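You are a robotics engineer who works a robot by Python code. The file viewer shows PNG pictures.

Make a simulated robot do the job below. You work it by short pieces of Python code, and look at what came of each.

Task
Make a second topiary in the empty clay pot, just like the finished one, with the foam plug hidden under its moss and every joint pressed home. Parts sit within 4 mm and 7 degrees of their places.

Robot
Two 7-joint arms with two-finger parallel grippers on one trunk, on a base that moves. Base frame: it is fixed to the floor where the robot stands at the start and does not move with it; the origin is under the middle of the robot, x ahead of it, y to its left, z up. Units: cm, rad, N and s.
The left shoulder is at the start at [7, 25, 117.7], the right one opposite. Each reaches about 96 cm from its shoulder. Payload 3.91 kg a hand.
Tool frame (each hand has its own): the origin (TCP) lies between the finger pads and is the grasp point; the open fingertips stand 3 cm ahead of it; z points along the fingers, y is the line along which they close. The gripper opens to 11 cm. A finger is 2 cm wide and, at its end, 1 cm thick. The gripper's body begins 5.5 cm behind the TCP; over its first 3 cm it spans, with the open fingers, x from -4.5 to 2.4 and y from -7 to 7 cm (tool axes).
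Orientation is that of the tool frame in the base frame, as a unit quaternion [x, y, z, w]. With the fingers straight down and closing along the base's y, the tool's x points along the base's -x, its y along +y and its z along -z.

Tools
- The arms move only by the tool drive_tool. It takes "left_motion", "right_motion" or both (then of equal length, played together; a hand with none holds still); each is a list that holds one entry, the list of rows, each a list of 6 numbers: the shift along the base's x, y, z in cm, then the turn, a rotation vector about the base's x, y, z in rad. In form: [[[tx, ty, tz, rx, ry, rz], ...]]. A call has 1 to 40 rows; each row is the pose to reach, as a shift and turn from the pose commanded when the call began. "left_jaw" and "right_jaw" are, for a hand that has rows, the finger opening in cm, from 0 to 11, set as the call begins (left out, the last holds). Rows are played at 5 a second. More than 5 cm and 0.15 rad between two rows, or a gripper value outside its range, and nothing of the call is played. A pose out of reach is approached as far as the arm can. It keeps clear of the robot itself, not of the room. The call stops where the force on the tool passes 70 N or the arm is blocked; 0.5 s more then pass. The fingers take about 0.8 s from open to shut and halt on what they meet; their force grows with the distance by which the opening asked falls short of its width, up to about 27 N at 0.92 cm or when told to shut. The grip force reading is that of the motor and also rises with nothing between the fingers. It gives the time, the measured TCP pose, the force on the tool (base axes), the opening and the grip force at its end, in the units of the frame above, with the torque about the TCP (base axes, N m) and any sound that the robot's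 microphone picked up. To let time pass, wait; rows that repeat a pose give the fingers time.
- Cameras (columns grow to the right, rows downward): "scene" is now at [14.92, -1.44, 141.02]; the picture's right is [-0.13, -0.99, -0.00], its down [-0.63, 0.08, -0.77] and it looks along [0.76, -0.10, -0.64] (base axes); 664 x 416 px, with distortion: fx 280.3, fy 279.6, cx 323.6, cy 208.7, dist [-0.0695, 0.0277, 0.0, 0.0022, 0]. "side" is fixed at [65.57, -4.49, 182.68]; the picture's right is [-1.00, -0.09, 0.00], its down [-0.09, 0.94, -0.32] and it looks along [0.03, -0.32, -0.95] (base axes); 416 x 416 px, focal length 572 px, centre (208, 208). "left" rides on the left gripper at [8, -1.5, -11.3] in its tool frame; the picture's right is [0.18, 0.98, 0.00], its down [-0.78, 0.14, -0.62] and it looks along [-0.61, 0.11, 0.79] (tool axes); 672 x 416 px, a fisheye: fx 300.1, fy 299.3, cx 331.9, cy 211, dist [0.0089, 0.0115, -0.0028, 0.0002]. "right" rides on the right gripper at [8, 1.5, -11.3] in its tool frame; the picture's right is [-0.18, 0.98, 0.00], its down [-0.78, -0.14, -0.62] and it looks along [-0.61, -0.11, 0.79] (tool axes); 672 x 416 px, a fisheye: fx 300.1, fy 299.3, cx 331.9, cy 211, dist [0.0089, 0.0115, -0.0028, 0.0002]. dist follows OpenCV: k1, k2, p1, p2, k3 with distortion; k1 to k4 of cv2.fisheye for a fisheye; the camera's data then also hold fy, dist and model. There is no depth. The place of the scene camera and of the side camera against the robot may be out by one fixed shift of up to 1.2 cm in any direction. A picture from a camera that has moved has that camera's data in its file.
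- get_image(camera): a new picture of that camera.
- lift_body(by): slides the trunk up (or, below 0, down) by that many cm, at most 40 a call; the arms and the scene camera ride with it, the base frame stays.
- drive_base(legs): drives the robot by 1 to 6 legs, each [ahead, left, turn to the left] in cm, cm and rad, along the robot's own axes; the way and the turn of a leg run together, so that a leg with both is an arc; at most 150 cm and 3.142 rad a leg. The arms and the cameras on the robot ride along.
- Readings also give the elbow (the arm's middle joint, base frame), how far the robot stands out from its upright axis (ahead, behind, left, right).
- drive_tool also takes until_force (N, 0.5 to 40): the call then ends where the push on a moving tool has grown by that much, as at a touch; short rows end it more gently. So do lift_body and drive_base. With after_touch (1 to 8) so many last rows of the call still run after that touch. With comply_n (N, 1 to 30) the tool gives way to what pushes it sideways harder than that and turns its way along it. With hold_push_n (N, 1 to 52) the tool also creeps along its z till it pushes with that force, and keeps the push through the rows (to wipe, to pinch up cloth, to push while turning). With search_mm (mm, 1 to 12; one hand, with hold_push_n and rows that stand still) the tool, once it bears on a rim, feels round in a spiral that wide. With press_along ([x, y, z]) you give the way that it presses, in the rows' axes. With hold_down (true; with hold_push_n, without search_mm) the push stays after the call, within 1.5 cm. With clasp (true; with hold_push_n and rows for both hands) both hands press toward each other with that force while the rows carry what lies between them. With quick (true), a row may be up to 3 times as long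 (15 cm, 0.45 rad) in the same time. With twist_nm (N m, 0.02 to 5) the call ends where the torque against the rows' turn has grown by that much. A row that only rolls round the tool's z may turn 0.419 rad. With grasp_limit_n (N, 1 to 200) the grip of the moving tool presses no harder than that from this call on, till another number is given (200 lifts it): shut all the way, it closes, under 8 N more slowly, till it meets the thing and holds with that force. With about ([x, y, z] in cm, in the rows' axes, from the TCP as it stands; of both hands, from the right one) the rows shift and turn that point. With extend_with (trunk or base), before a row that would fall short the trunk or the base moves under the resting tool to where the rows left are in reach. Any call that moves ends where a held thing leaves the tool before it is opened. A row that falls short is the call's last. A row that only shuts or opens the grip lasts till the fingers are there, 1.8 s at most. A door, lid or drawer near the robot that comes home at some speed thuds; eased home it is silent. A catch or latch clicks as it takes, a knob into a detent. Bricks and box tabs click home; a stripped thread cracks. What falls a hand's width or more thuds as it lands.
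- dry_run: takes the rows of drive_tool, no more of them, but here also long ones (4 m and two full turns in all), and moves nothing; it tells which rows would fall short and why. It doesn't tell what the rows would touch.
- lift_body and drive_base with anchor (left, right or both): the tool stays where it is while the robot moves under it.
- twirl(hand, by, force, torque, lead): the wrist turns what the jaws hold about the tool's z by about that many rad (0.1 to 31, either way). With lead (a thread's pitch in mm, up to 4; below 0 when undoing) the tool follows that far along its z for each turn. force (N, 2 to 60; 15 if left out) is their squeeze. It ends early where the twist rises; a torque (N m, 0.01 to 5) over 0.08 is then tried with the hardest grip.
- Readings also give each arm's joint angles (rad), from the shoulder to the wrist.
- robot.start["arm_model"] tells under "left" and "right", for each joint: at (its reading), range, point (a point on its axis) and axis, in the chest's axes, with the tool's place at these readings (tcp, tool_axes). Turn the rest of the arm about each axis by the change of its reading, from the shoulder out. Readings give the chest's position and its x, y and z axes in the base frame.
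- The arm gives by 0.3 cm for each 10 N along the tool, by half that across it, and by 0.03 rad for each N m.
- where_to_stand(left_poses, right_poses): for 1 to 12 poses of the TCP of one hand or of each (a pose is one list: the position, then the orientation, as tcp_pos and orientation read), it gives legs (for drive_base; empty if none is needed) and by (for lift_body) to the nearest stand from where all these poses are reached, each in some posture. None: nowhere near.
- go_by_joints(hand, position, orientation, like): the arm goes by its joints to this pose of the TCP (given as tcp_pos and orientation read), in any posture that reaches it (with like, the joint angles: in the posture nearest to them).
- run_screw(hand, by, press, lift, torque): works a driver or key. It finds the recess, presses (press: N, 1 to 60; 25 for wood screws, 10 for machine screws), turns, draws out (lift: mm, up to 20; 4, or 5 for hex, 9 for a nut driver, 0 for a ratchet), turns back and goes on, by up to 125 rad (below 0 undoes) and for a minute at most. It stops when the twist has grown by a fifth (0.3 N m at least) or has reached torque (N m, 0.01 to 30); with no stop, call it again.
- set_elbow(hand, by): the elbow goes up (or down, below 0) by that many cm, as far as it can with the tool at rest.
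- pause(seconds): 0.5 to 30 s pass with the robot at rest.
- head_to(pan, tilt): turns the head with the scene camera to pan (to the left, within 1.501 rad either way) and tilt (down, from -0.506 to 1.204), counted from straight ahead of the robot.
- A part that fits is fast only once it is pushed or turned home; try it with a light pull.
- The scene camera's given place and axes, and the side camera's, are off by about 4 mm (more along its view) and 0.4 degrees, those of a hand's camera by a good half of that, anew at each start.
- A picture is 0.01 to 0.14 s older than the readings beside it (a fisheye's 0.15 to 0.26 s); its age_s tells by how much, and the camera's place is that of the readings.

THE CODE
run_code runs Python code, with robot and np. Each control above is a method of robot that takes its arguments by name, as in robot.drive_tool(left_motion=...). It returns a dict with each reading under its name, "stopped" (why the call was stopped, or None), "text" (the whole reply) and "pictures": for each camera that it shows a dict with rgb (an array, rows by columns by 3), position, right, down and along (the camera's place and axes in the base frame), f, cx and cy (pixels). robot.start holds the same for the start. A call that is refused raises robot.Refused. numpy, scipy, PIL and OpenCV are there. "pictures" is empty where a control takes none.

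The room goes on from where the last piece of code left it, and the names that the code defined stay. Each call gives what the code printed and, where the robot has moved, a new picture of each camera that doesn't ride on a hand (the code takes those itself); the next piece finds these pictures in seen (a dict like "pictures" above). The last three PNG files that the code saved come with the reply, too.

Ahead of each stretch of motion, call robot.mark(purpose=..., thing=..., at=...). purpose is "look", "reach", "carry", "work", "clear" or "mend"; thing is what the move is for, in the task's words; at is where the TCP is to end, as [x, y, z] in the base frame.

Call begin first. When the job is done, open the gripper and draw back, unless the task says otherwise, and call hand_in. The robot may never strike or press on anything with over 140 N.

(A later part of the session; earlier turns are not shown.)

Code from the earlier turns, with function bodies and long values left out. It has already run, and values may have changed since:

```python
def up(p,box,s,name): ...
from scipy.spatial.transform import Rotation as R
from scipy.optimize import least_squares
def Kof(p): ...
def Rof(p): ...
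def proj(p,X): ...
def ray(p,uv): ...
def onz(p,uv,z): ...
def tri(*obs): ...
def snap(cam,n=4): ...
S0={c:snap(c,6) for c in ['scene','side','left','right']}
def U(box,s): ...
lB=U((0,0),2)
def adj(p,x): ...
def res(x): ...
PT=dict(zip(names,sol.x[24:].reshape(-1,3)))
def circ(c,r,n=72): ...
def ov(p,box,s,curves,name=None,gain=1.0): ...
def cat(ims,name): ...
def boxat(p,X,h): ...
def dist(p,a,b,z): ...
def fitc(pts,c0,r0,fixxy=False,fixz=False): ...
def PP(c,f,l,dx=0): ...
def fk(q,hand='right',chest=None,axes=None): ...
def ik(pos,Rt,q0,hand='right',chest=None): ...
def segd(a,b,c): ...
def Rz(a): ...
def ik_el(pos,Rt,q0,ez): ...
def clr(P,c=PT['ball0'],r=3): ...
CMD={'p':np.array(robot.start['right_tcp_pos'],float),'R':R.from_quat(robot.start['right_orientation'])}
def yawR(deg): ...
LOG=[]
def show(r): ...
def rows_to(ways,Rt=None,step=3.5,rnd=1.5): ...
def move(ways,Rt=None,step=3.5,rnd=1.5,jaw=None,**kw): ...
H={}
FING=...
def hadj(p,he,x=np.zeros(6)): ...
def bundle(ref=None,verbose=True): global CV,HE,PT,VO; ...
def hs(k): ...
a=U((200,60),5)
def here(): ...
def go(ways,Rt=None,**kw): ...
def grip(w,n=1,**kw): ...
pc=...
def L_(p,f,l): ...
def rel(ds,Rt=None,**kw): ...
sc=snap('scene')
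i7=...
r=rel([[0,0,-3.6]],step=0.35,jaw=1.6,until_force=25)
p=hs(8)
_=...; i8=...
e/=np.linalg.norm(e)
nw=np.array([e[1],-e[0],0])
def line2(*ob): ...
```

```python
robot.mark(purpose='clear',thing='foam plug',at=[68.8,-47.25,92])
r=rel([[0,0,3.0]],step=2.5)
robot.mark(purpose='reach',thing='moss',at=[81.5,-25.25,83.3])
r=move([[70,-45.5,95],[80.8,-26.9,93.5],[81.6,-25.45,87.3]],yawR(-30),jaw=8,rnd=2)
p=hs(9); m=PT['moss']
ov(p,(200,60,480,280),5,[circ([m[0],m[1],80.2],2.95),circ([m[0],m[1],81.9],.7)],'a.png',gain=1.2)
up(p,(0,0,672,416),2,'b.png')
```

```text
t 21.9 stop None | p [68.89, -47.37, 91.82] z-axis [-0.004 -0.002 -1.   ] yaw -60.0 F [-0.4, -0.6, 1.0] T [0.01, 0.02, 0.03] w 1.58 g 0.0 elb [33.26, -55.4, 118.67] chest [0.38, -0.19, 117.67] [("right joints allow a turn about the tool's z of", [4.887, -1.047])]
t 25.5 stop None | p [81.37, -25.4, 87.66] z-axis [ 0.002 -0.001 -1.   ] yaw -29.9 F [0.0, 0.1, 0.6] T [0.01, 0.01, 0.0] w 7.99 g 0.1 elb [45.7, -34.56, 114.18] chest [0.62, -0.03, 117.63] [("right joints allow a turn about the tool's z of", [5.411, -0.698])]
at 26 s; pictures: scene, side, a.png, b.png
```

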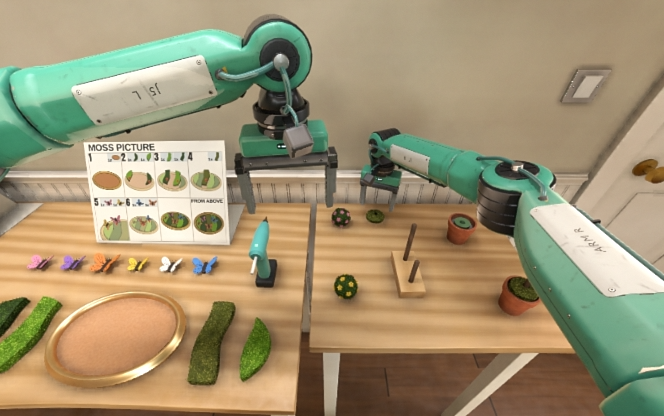

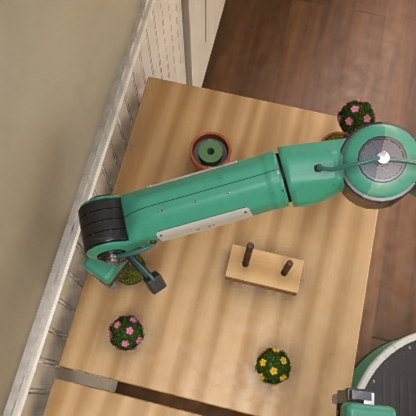

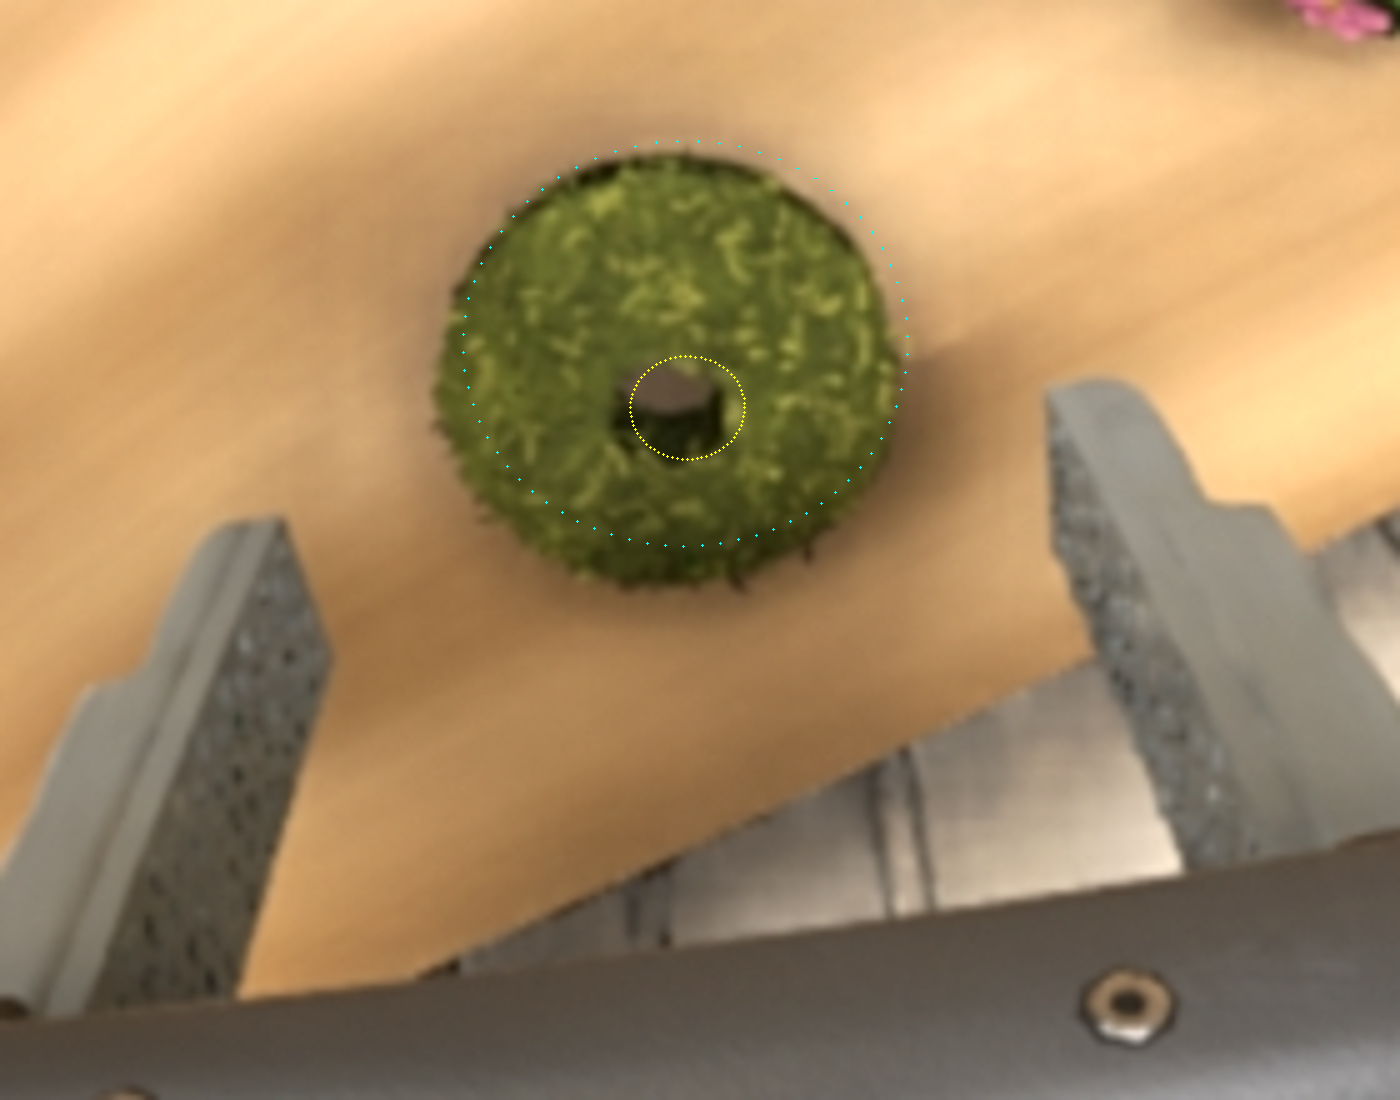

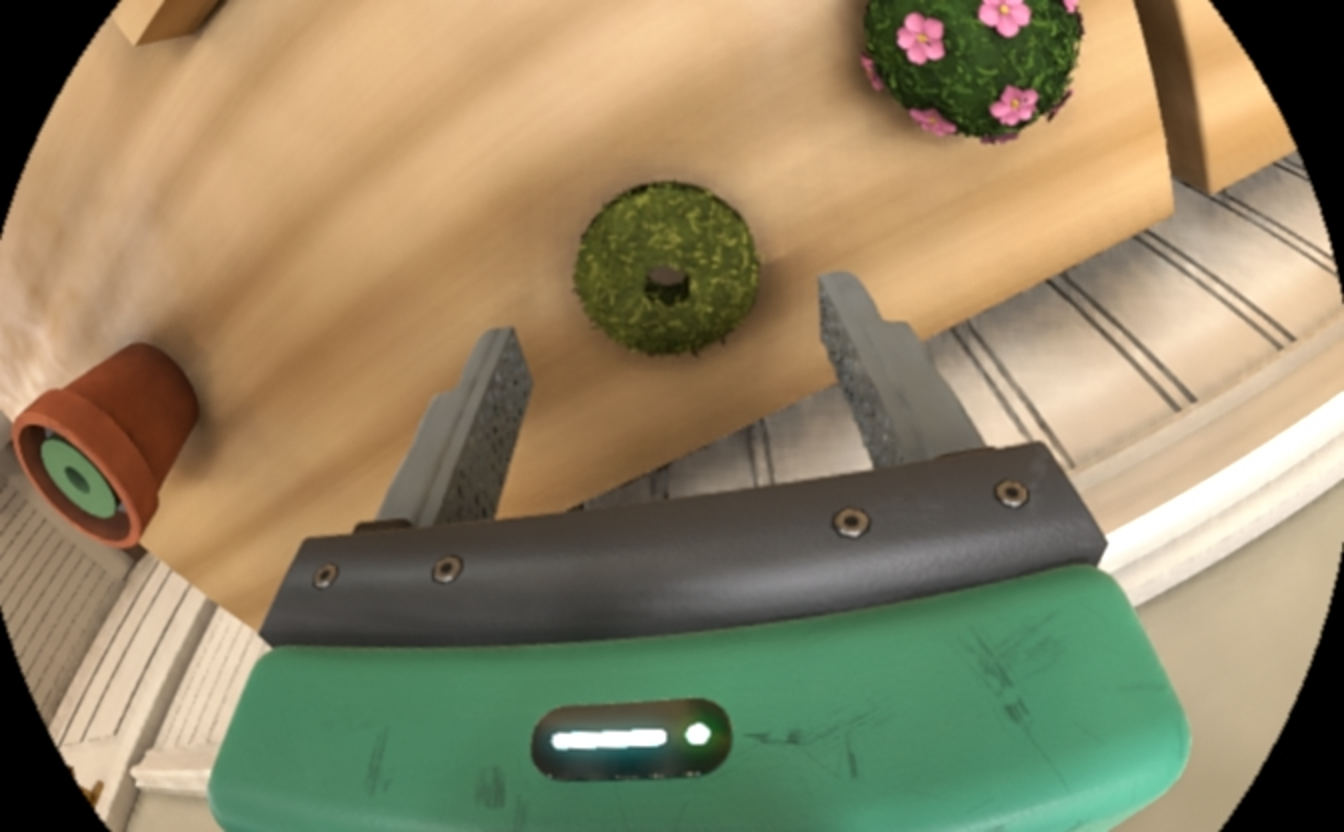

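```python
cs=[];rs=[]
for h in [S0['right']]+list(H.values()):
    Rm=R.from_quat(h['r']['right_orientation']); cs.append(Rm.inv().apply(h['position']-np.array(h['r']['right_tcp_pos']))); rs.append(Rm.inv()*R.from_matrix(Rof(h).T))
cs=np.array(cs); print(cs.round(2),cs.mean(0)); Rc=R.concatenate(rs).mean(); print(np.array([(x*Rc.inv()).as_rotvec() for x in rs]).std(0))
TC0=dict(H[1]); TC0['position']=cs.mean(0); M=Rc.as_matrix(); TC0['right'],TC0['down'],TC0['along']=M.T
FG=[(sx,sy,w,uv) for c,sx,sy,w,uv in FING]+[(1,-1,8,a(284,517)),(-1,-1,8,a(334,660)),(1,1,8,a(1045,391)),(-1,1,8,a(1051,550)),(1,-1,5,a(411,490)),(-1,-1,5,a(459,632)),(1,1,5,a(905,406))]
def f(x):
    t=adj(TC0,np.r_[x[:3],HE[3:6]]); r_=[]
    for sx,sy,w,uv in FG: r_+=list((proj(t,[sx*(1+x[4]),sy*(w/2+x[3]),3+x[5]])[0]-uv)/.5)
    return r_+list(x/[.2,.2,.2,.3,.1,.03])
s_=least_squares(f,np.zeros(6)); print(s_.x.round(3),s_.cost)
TC=adj(TC0,np.r_[s_.x[:3],HE[3:6]]); print(TC['position'])
def hc(h):
    Rm=R.from_quat(h['r']['right_orientation']); q=dict(h); q['position']=np.array(h['r']['right_tcp_pos'])+Rm.apply(TC['position'])
    for k in('right','down','along'): q[k]=Rm.apply(TC[k])
    return q
def hs(k):
    H[k]=snap('right'); H[k]['r']=LOG[-1]; return hc(H[k])
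print('held plug in tool frame',fitc(L_(TC,a,[(455,580),(892,580),(672,393),(672,768)]),np.array([0.01,0.01,1.55]),2.2,fixz=True))
p=hc(H[9])
print('moss',fitc(L_(p,a,[(436,390),(900,375),(668,153),(670,586),(500,228),(835,222),(500,525),(835,525)]),np.r_[m[:2],80.7],3,fixz=True),onz(p,a(668,412),81.8),here(),CMD['p'])
```

```text
[[  8.04   1.51 -11.37]
 [  7.95   1.38 -11.43]
 [  8.01   1.54 -11.39]
 [  7.95   1.45 -11.24]
 [  8.06   1.37 -11.21]
 [  7.87   1.75 -11.13]
 [  7.96   1.62 -11.17]
 [  7.98   1.62 -11.16]
 [  7.85   1.63 -11.42]
 [  7.8    1.46 -11.24]] [  7.94820739   1.53317922 -11.27800046]
[0.0021082  0.00164167 0.00123278]
[-0.151 -0.197  0.23   0.122 -0.048 -0.005] 14.454616954016437
[  7.79753661   1.3363426  -11.04777924]
held plug in tool frame (array([0.03, 0.02, 1.55, 2.18]), np.float64(0.24))
moss (array([ 81.47, -25.48,  80.7 ,   3.08]), np.float64(0.62)) [ 81.35862815 -25.40653408  81.8       ] [ 81.37 -25.4   87.66] [ 81.6  -25.45  87.3 ]
at 26 s; pictures: none, as the robot has not moved
```

```python
def rel(ds,Rt=None,**kw): return move([CMD['p']+np.array(d,float) for d in ds],Rt,**kw)
r=rel([[0.07,-0.06,-4.3]],step=0.7,until_force=3)
p=hs(10)
ov(p,(200,60,480,280),5,[circ([81.44,-25.46,80.1],2.95),circ([81.44,-25.46,81.8],.7)],'a.png',gain=1.2)
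sc=snap('scene'); up(sc,(345,180,405,235),12,'b.png')
```

```text
t 28.4 stop None | p [81.4, -25.38, 83.15] z-axis [ 0.002 -0.001 -1.   ] yaw -29.9 F [-0.1, 0.2, 0.4] T [0.01, 0.0, 0.0] w 7.99 g 0.1 elb [45.71, -33.03, 111.52] chest [0.63, -0.01, 117.63] [("right joints allow a turn about the tool's z of", [5.411, -0.524])]
at 28 s; pictures: scene, side, a.png, b.png
```

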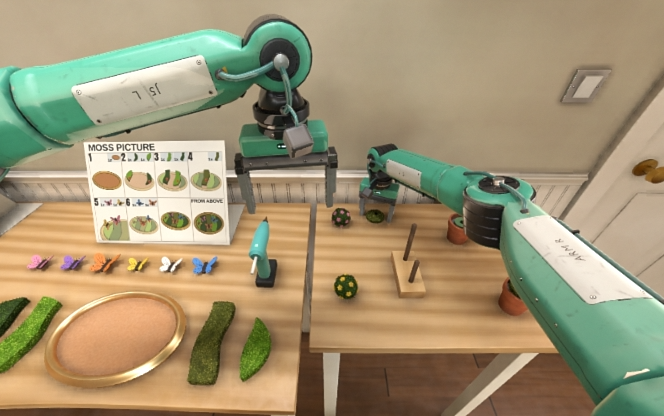

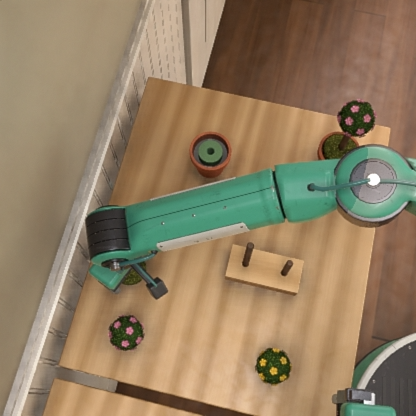

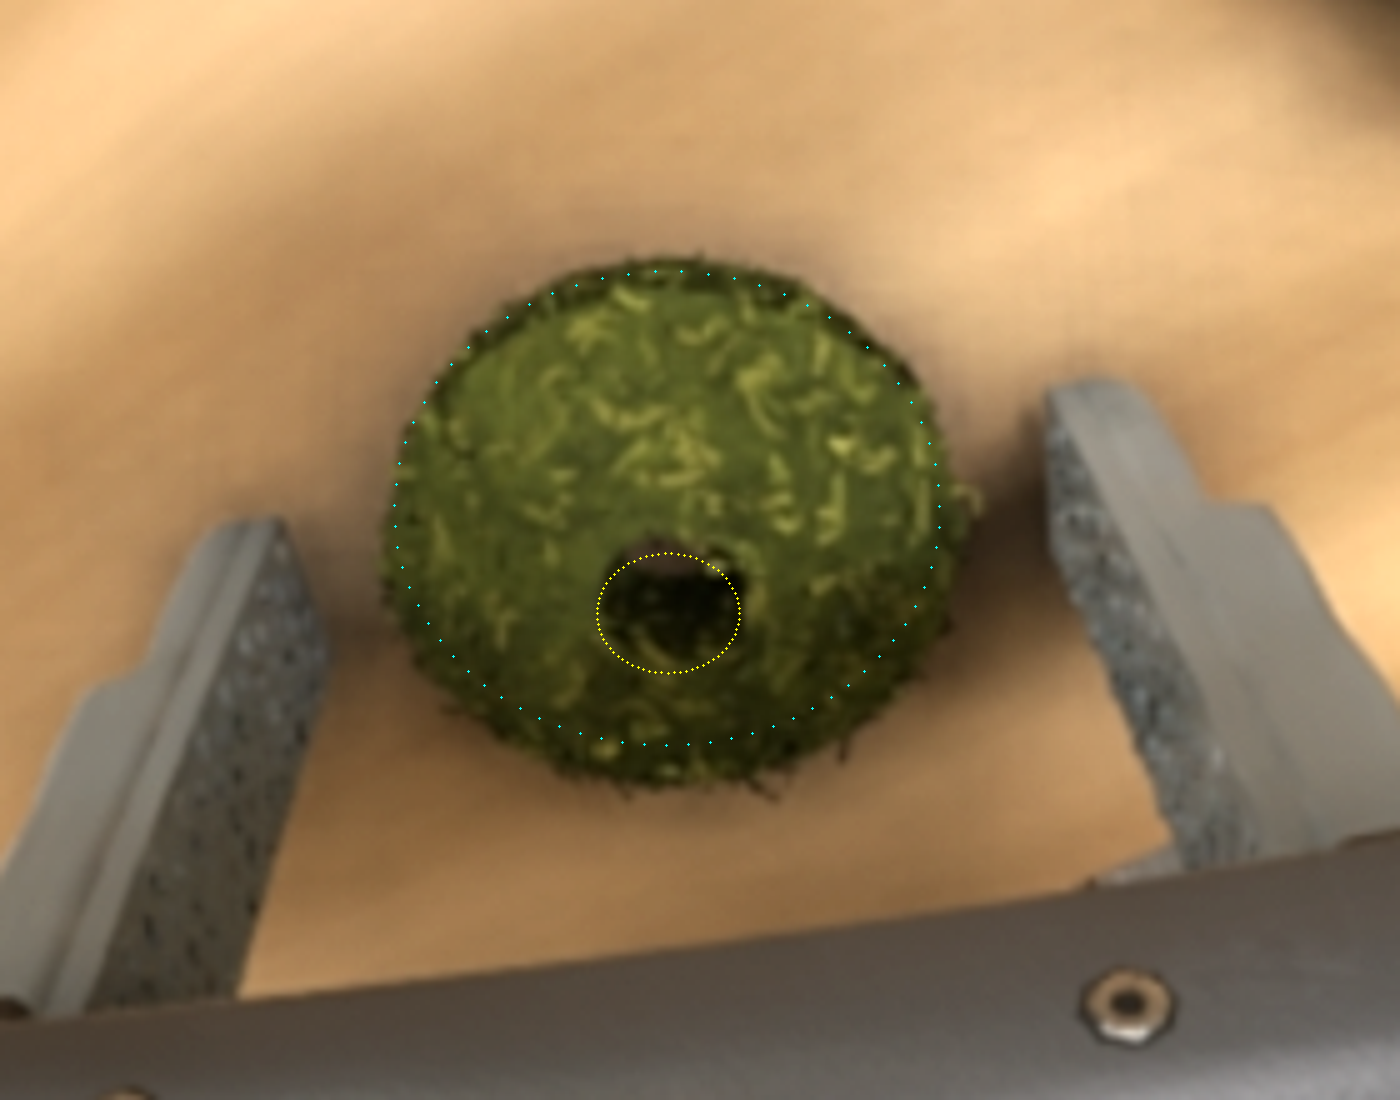

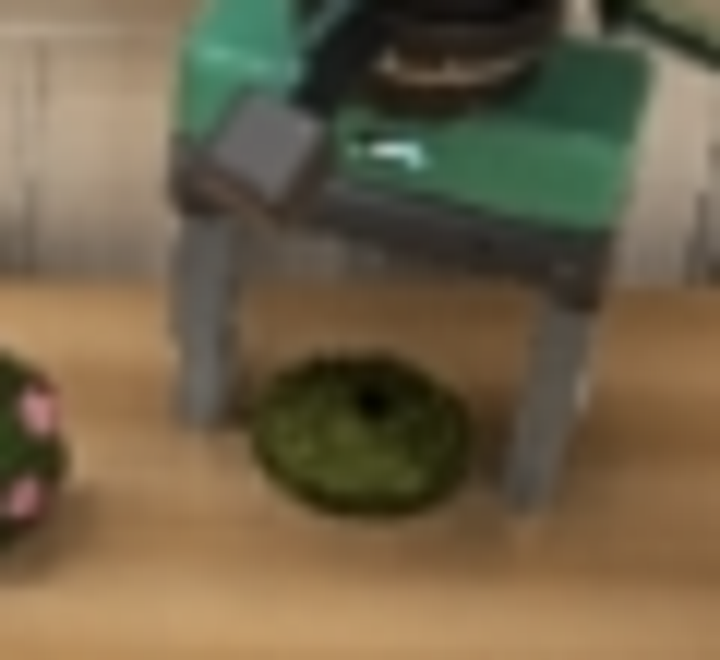

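```python
r=grip(0,grasp_limit_n=10)
p=hs(11); ov(p,(200,60,480,280),3,[],'a.png',gain=1.2)
if 5.3<r['right_grip_width']<6.4:
    robot.mark(purpose='carry',thing='moss',at=[68.8,-47.25,90.3])
    r=move([[81.2,-26,95.5],[68.96,-47.39,97],[68.96,-47.39,94.0]],rnd=2)
    p=hs(12)
    ov(p,(200,60,480,280),5,[circ([68.8,-47.25,87.2],3.33),circ([68.8,-47.25,86.8],2.22)],'b.png')
```

```text
t 31.4 stop None | p [81.33, -25.35, 83.0] z-axis [ 0.  0. -1.] yaw -29.9 F [-0.2, 0.0, -0.8] T [-0.01, -0.01, 0.02] w 5.68 g 8.4 elb [45.45, -32.81, 111.49] chest [0.63, -0.02, 117.63] [('left_mean force', [-0.11, 0.14, -0.08]), ('right_mean force', [0.13, 0.05, -0.11]), ("right joints allow a turn about the tool's z of", [5.411, -0.524])]
t 35.8 stop None | p [68.89, -47.55, 94.25] z-axis [ 0.005  0.003 -1.   ] yaw -29.9 F [0.4, 0.4, 0.6] T [0.02, -0.02, 0.01] w 5.68 g 8.2 elb [32.45, -55.61, 119.43] chest [0.55, -0.21, 117.63] [("right joints allow a turn about the tool's z of", [5.411, -0.524])]
at 36 s; pictures: scene, side, a.png, b.png
```

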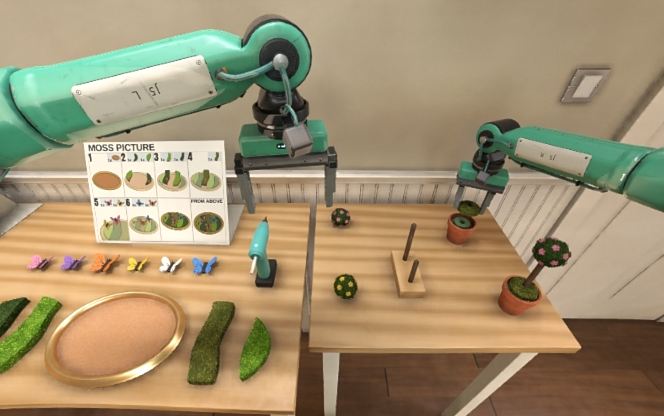

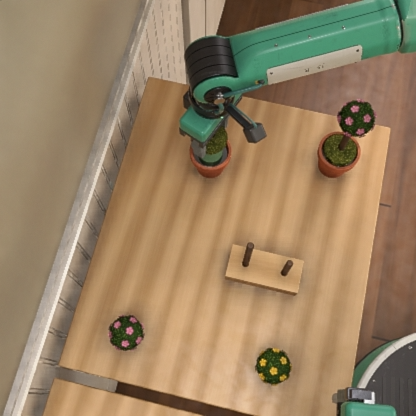

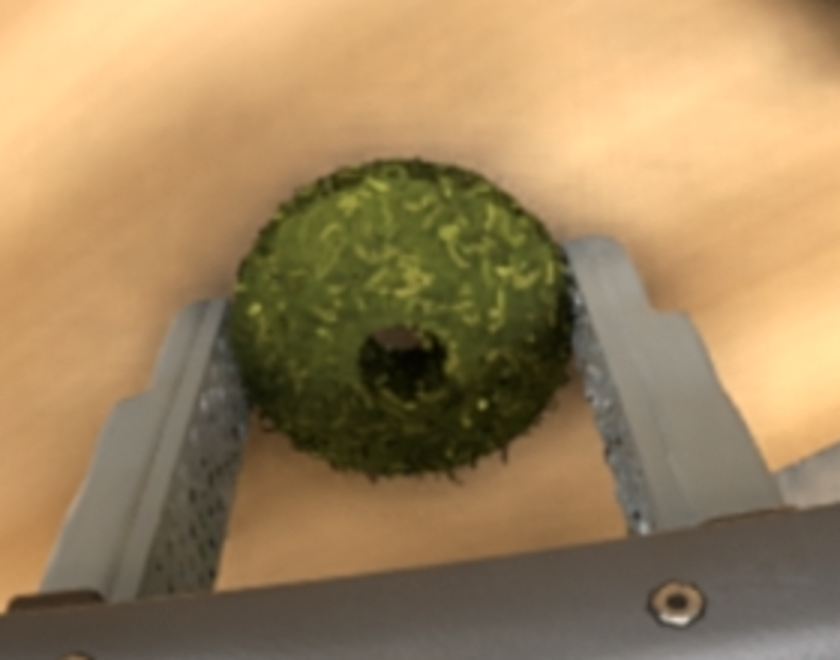

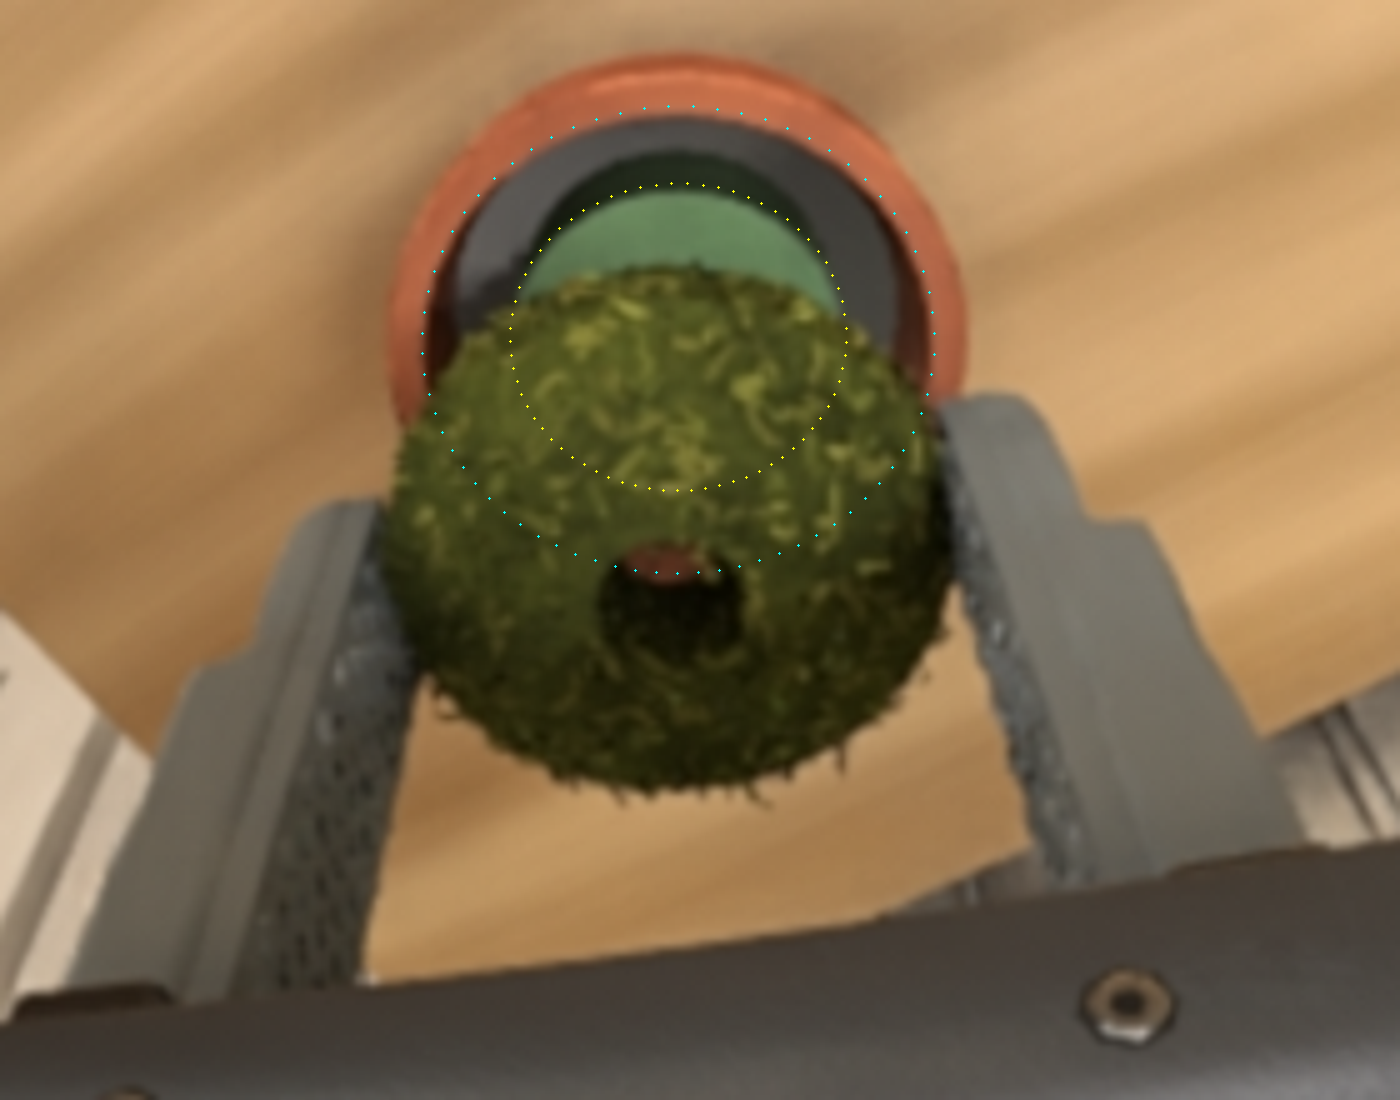

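```python
inn=L_(p,a,[(425,335),(930,335),(678,115),(500,182),(855,182)])
for z in (87.0,87.2): print('inner',fitc(inn,np.r_[68.8,-47.25,z],3.3,fixz=True))
print('plug',fitc(L_(p,a,[(678,191),(522,292),(836,295),(570,228),(790,228)]),np.r_[68.8,-47.25,86.6],2.2,fixz=True))
for k,pts in [(7,[(397,410),(950,395),(676,164),(676,660),(470,238),(880,238),(500,598),(860,595)]),(8,[(360,505),(996,510),(680,236),(680,787),(430,340),(925,340),(385,630),(965,640)]),(5,[(414,330),(902,330),(660,119),(490,180),(830,183)])]:
    print(k,fitc(L_(hc(H[k]),a,pts),np.r_[68.8,-47.25,87.1],3.3,fixz=True),H[k]['r']['right_tcp_pos'])
z=here()[2]
print('moss',fitc(L_(p,a,[(381,545),(955,520),(668,266),(668,790),(470,335),(865,335),(460,715),(880,715)]),np.r_[68.8,-47.25,z-2.6],3,fixz=True))
for dz in (1.3,1.5): print('hole',onz(p,a(671,600),z-dz))
print('hole bottom far edge',onz(p,a(668,586),z-3.1),here())
```

```text
inner (array([ 68.91, -47.36,  87.  ,   3.33]), np.float64(0.07))
inner (array([ 68.84, -47.31,  87.2 ,   3.29]), np.float64(0.07))
plug (array([ 68.91, -47.34,  86.6 ,   2.22]), np.float64(0.11))
7 (array([ 68.81, -47.41,  87.1 ,   3.38]), np.float64(0.52)) [68.73, -47.4, 92.56]
8 (array([ 68.82, -47.14,  87.1 ,   3.33]), np.float64(0.37)) [68.79, -47.26, 89.55]
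5 (array([ 68.78, -47.31,  87.1 ,   3.33]), np.float64(0.05)) [68.91, -47.17, 95.04]
moss (array([ 68.98, -47.64,  91.65,   3.15]), np.float64(1.23))
hole [ 68.79214148 -47.47155953  92.95      ]
hole [ 68.89024495 -47.55161901  92.75      ]
hole bottom far edge [ 69.51304569 -48.098249    91.15      ] [ 68.89 -47.55  94.25]
at 36 s; pictures: none, as the robot has not moved
```

```python
r=rel([[0,0.22,-1.2],[0,0.22,-4.05]],step=0.7,rnd=0.3,until_force=3)
p=hs(13)
ov(p,(200,60,480,280),5,[circ(here()+[0,0,-3.1],3.33)],'a.png',gain=1.2)
sc=snap('scene'); sd=snap('side')
cat([ov(sc,(430,190,495,255),10,[]),ov(sd,(178,120,243,185),10,[])],'b.png')
```

```text
t 38.0 stop None | p [68.79, -47.2, 89.93] z-axis [-0.001 -0.004 -1.   ] yaw -30.0 F [0.1, 0.8, 0.4] T [0.02, -0.01, -0.03] w 5.68 g 7.7 elb [33.57, -55.23, 118.13] chest [0.56, -0.21, 117.63] [("right joints allow a turn about the tool's z of", [5.411, -0.524])]
at 38 s; pictures: scene, side, a.png, b.png
```

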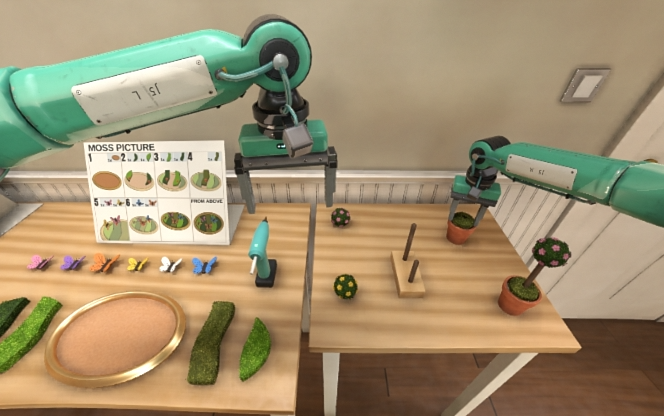

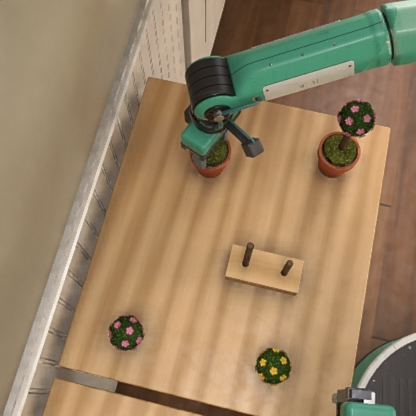

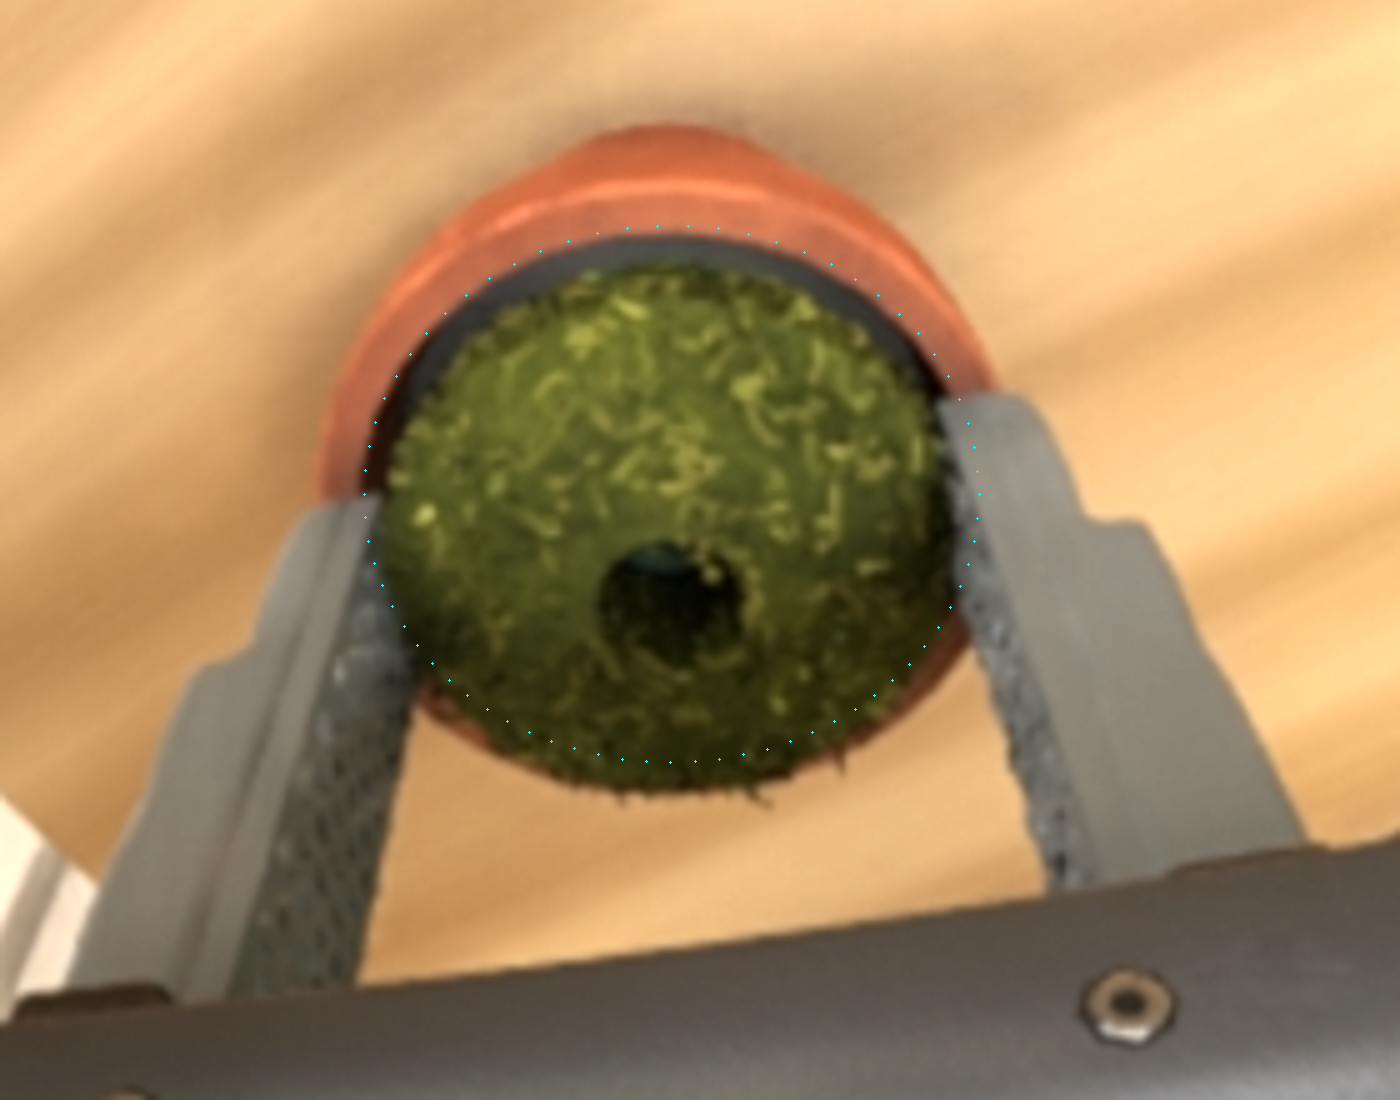

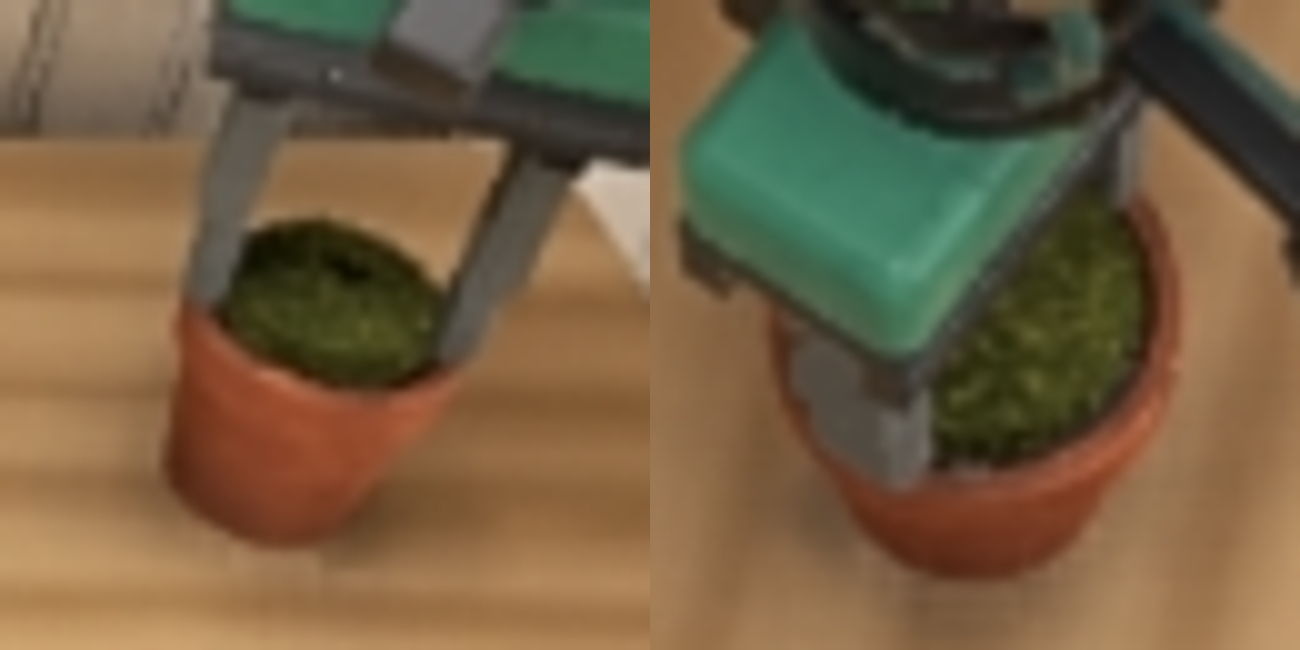

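```python
robot.mark(purpose='clear',thing='moss',at=[68.8,-47.25,92.4])
r=grip(6.6)
r=rel([[0,0,2.4]],step=2)
p=hs(14)
ov(p,(200,60,480,280),5,[],'a.png',gain=1.2)
```

```text
t 38.6 stop None | p [68.74, -47.12, 90.07] z-axis [-0.001 -0.004 -1.   ] yaw -29.9 F [-0.5, 0.6, -0.5] T [-0.03, 0.01, -0.02] w 6.6 g 0.1 elb [33.33, -55.29, 117.87] chest [0.56, -0.2, 117.63] [('left_mean force', [0.21, -0.02, -0.5]), ('right_mean force', [-0.19, -0.27, 0.21]), ("right joints allow a turn about the tool's z of", [5.411, -0.524])]
t 39.4 stop None | p [68.63, -47.13, 92.67] z-axis [-0.001 -0.004 -1.   ] yaw -29.9 F [0.3, 0.1, 0.0] T [-0.02, 0.01, 0.02] w 6.6 g 0.0 elb [33.02, -55.55, 118.85] chest [0.56, -0.19, 117.63] [("right joints allow a turn about the tool's z of", [5.411, -0.524])]
at 39 s; pictures: scene, side, a.png
```

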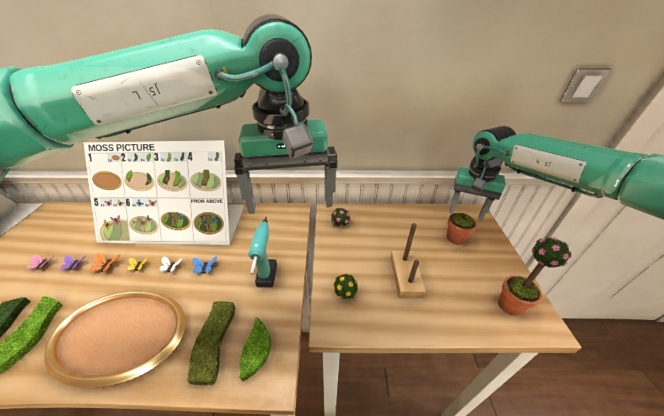

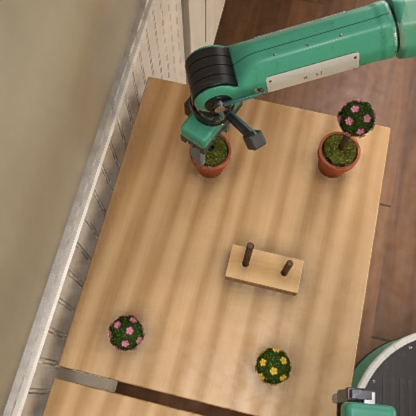

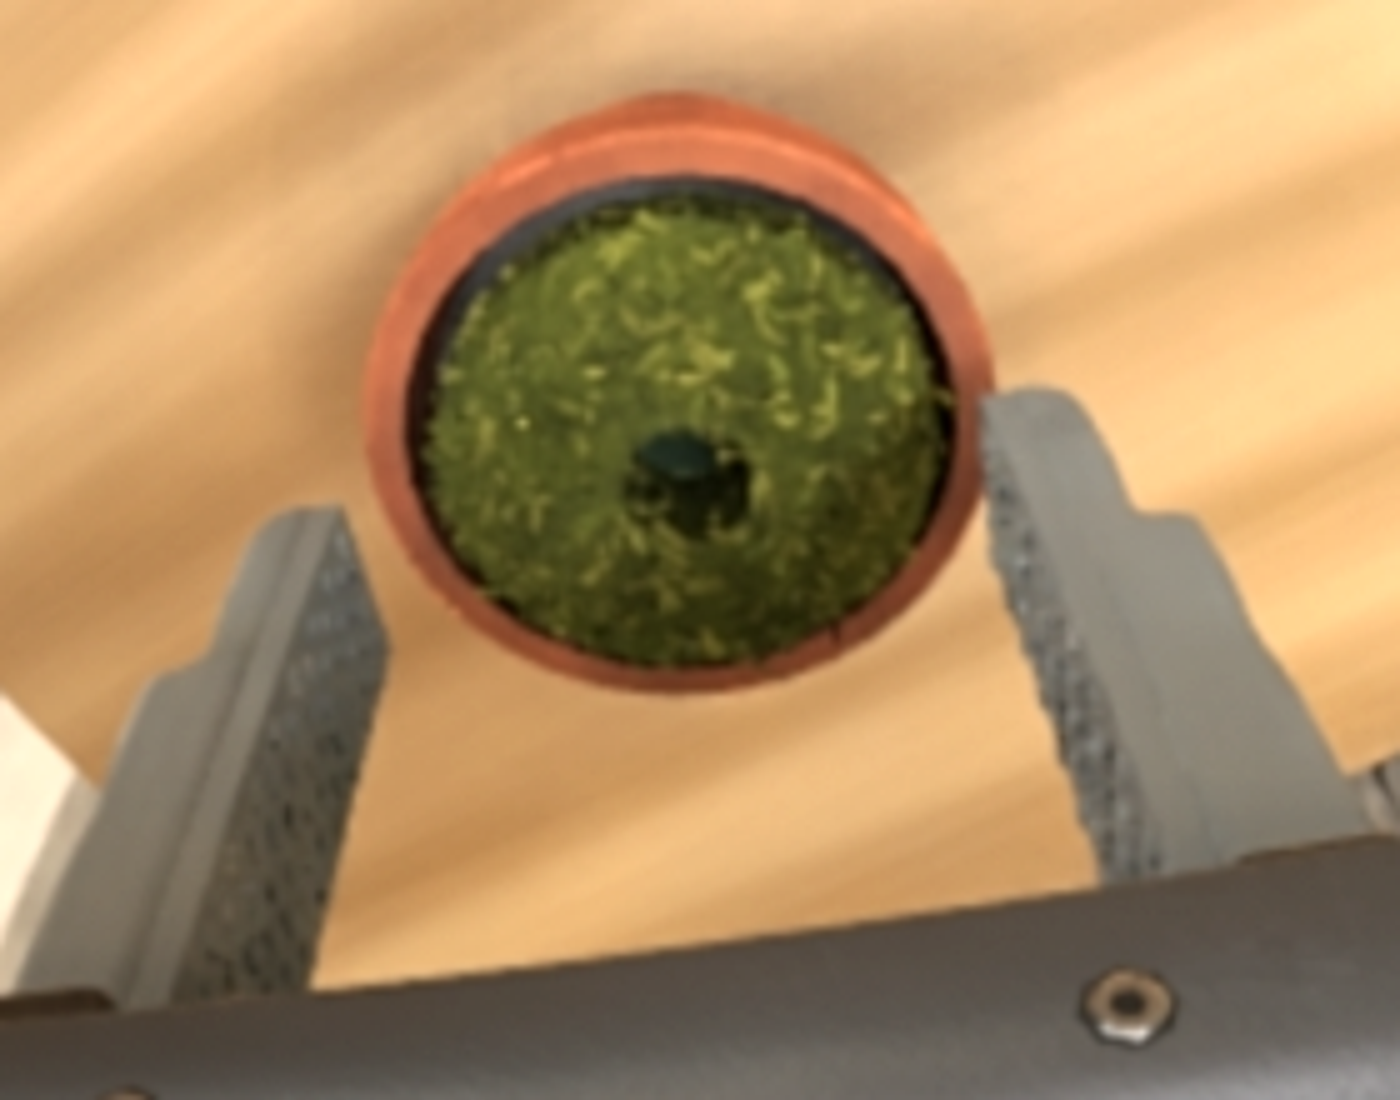

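```python
robot.mark(purpose='work',thing='moss',at=[68.8,-47.2,91.1])
print(CMD['p'])
r=rel([[0.03,0.04,-2.15]],step=0.3,jaw=1.6,until_force=22)
p=hs(15); ov(p,(200,60,480,280),5,[],'a.png',gain=1.2)
```

```text
[ 68.96 -47.17  92.35]
t 41.9 stop None | p [68.72, -47.13, 91.04] z-axis [ 0.003 -0.003 -1.   ] yaw -29.9 F [-0.6, -0.3, 12.9] T [-0.12, 0.03, -0.02] w 4.32 g 8.6 elb [33.01, -55.34, 117.88] chest [0.28, 0.02, 117.72] [("right joints allow a turn about the tool's z of", [5.411, -0.524])]
at 43 s; pictures: scene, side, a.png
```

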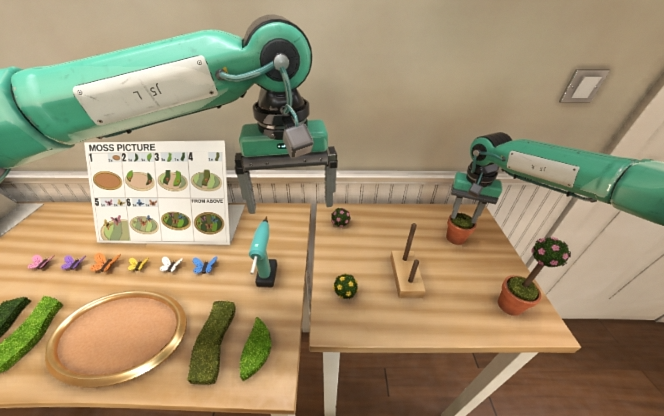

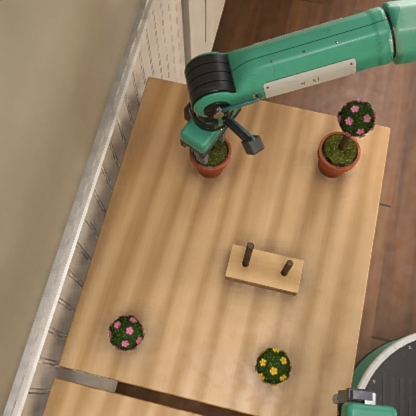

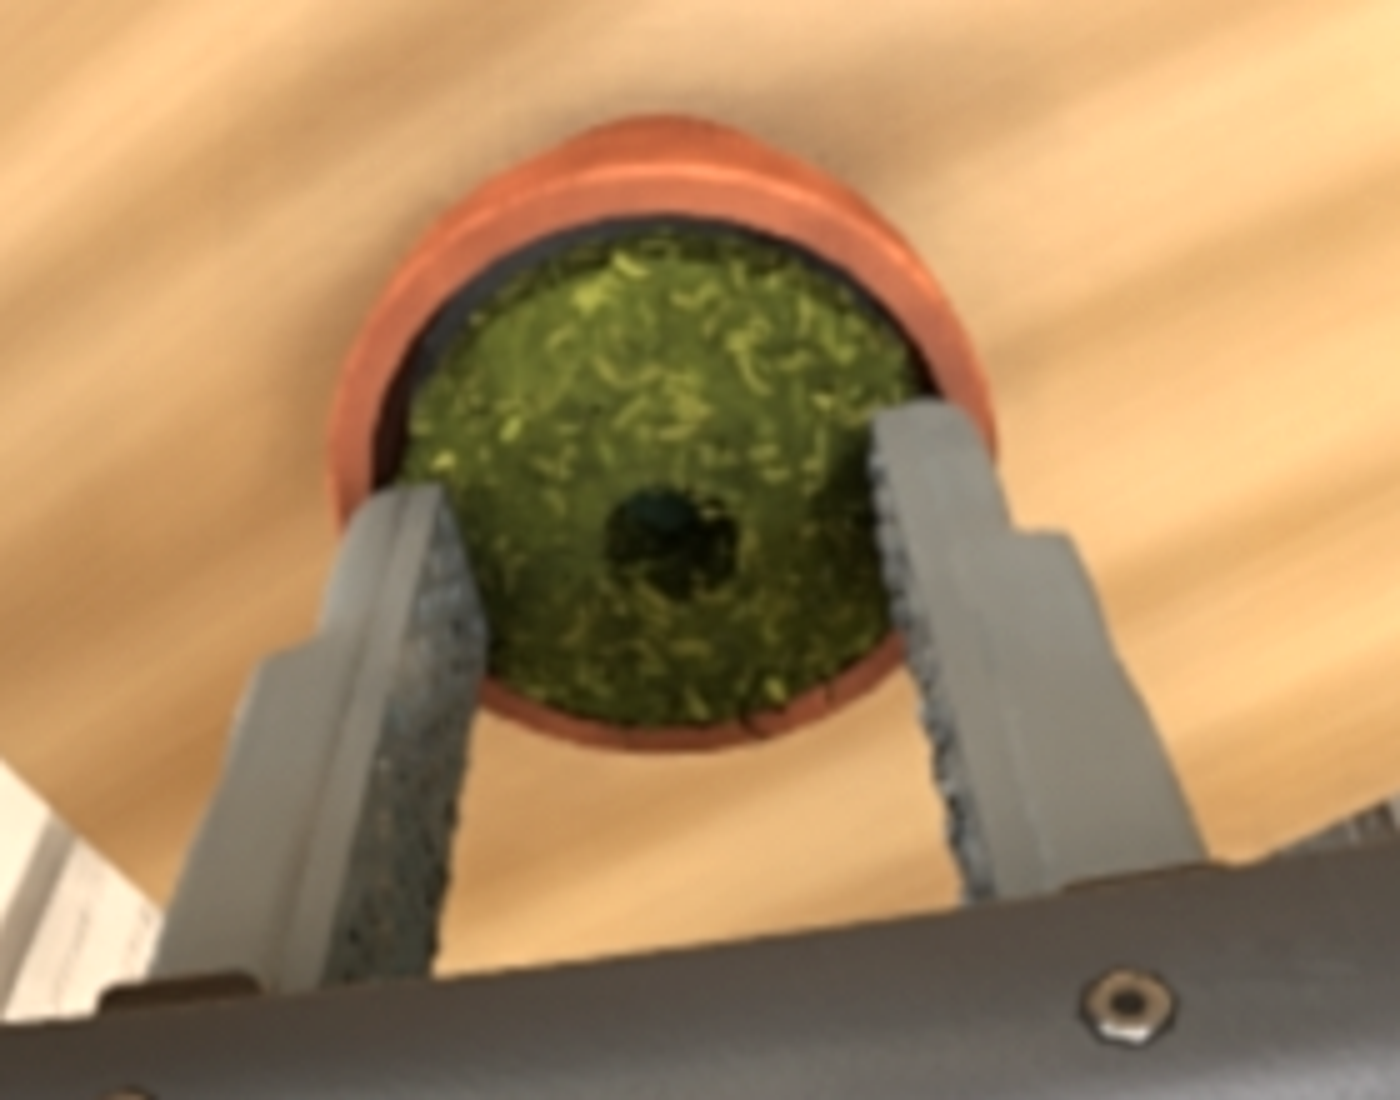

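```python
r=rel([[0,0,-0.6]],step=0.25,jaw=4.4,until_force=12)
p=hs(16); ov(p,(200,60,480,280),4,[],'a.png',gain=1.2)
```

```text
t 46.4 stop None | p [68.73, -46.95, 90.32] z-axis [ 0.008 -0.002 -1.   ] yaw -29.9 F [-3.0, -1.0, 11.6] T [0.13, -0.08, -0.02] w 5.7 g 8.5 elb [33.05, -55.27, 117.94] chest [0.3, -0.01, 117.72] [("right joints allow a turn about the tool's z of", [5.411, -0.524])]
at 46 s; pictures: scene, side, a.png
```

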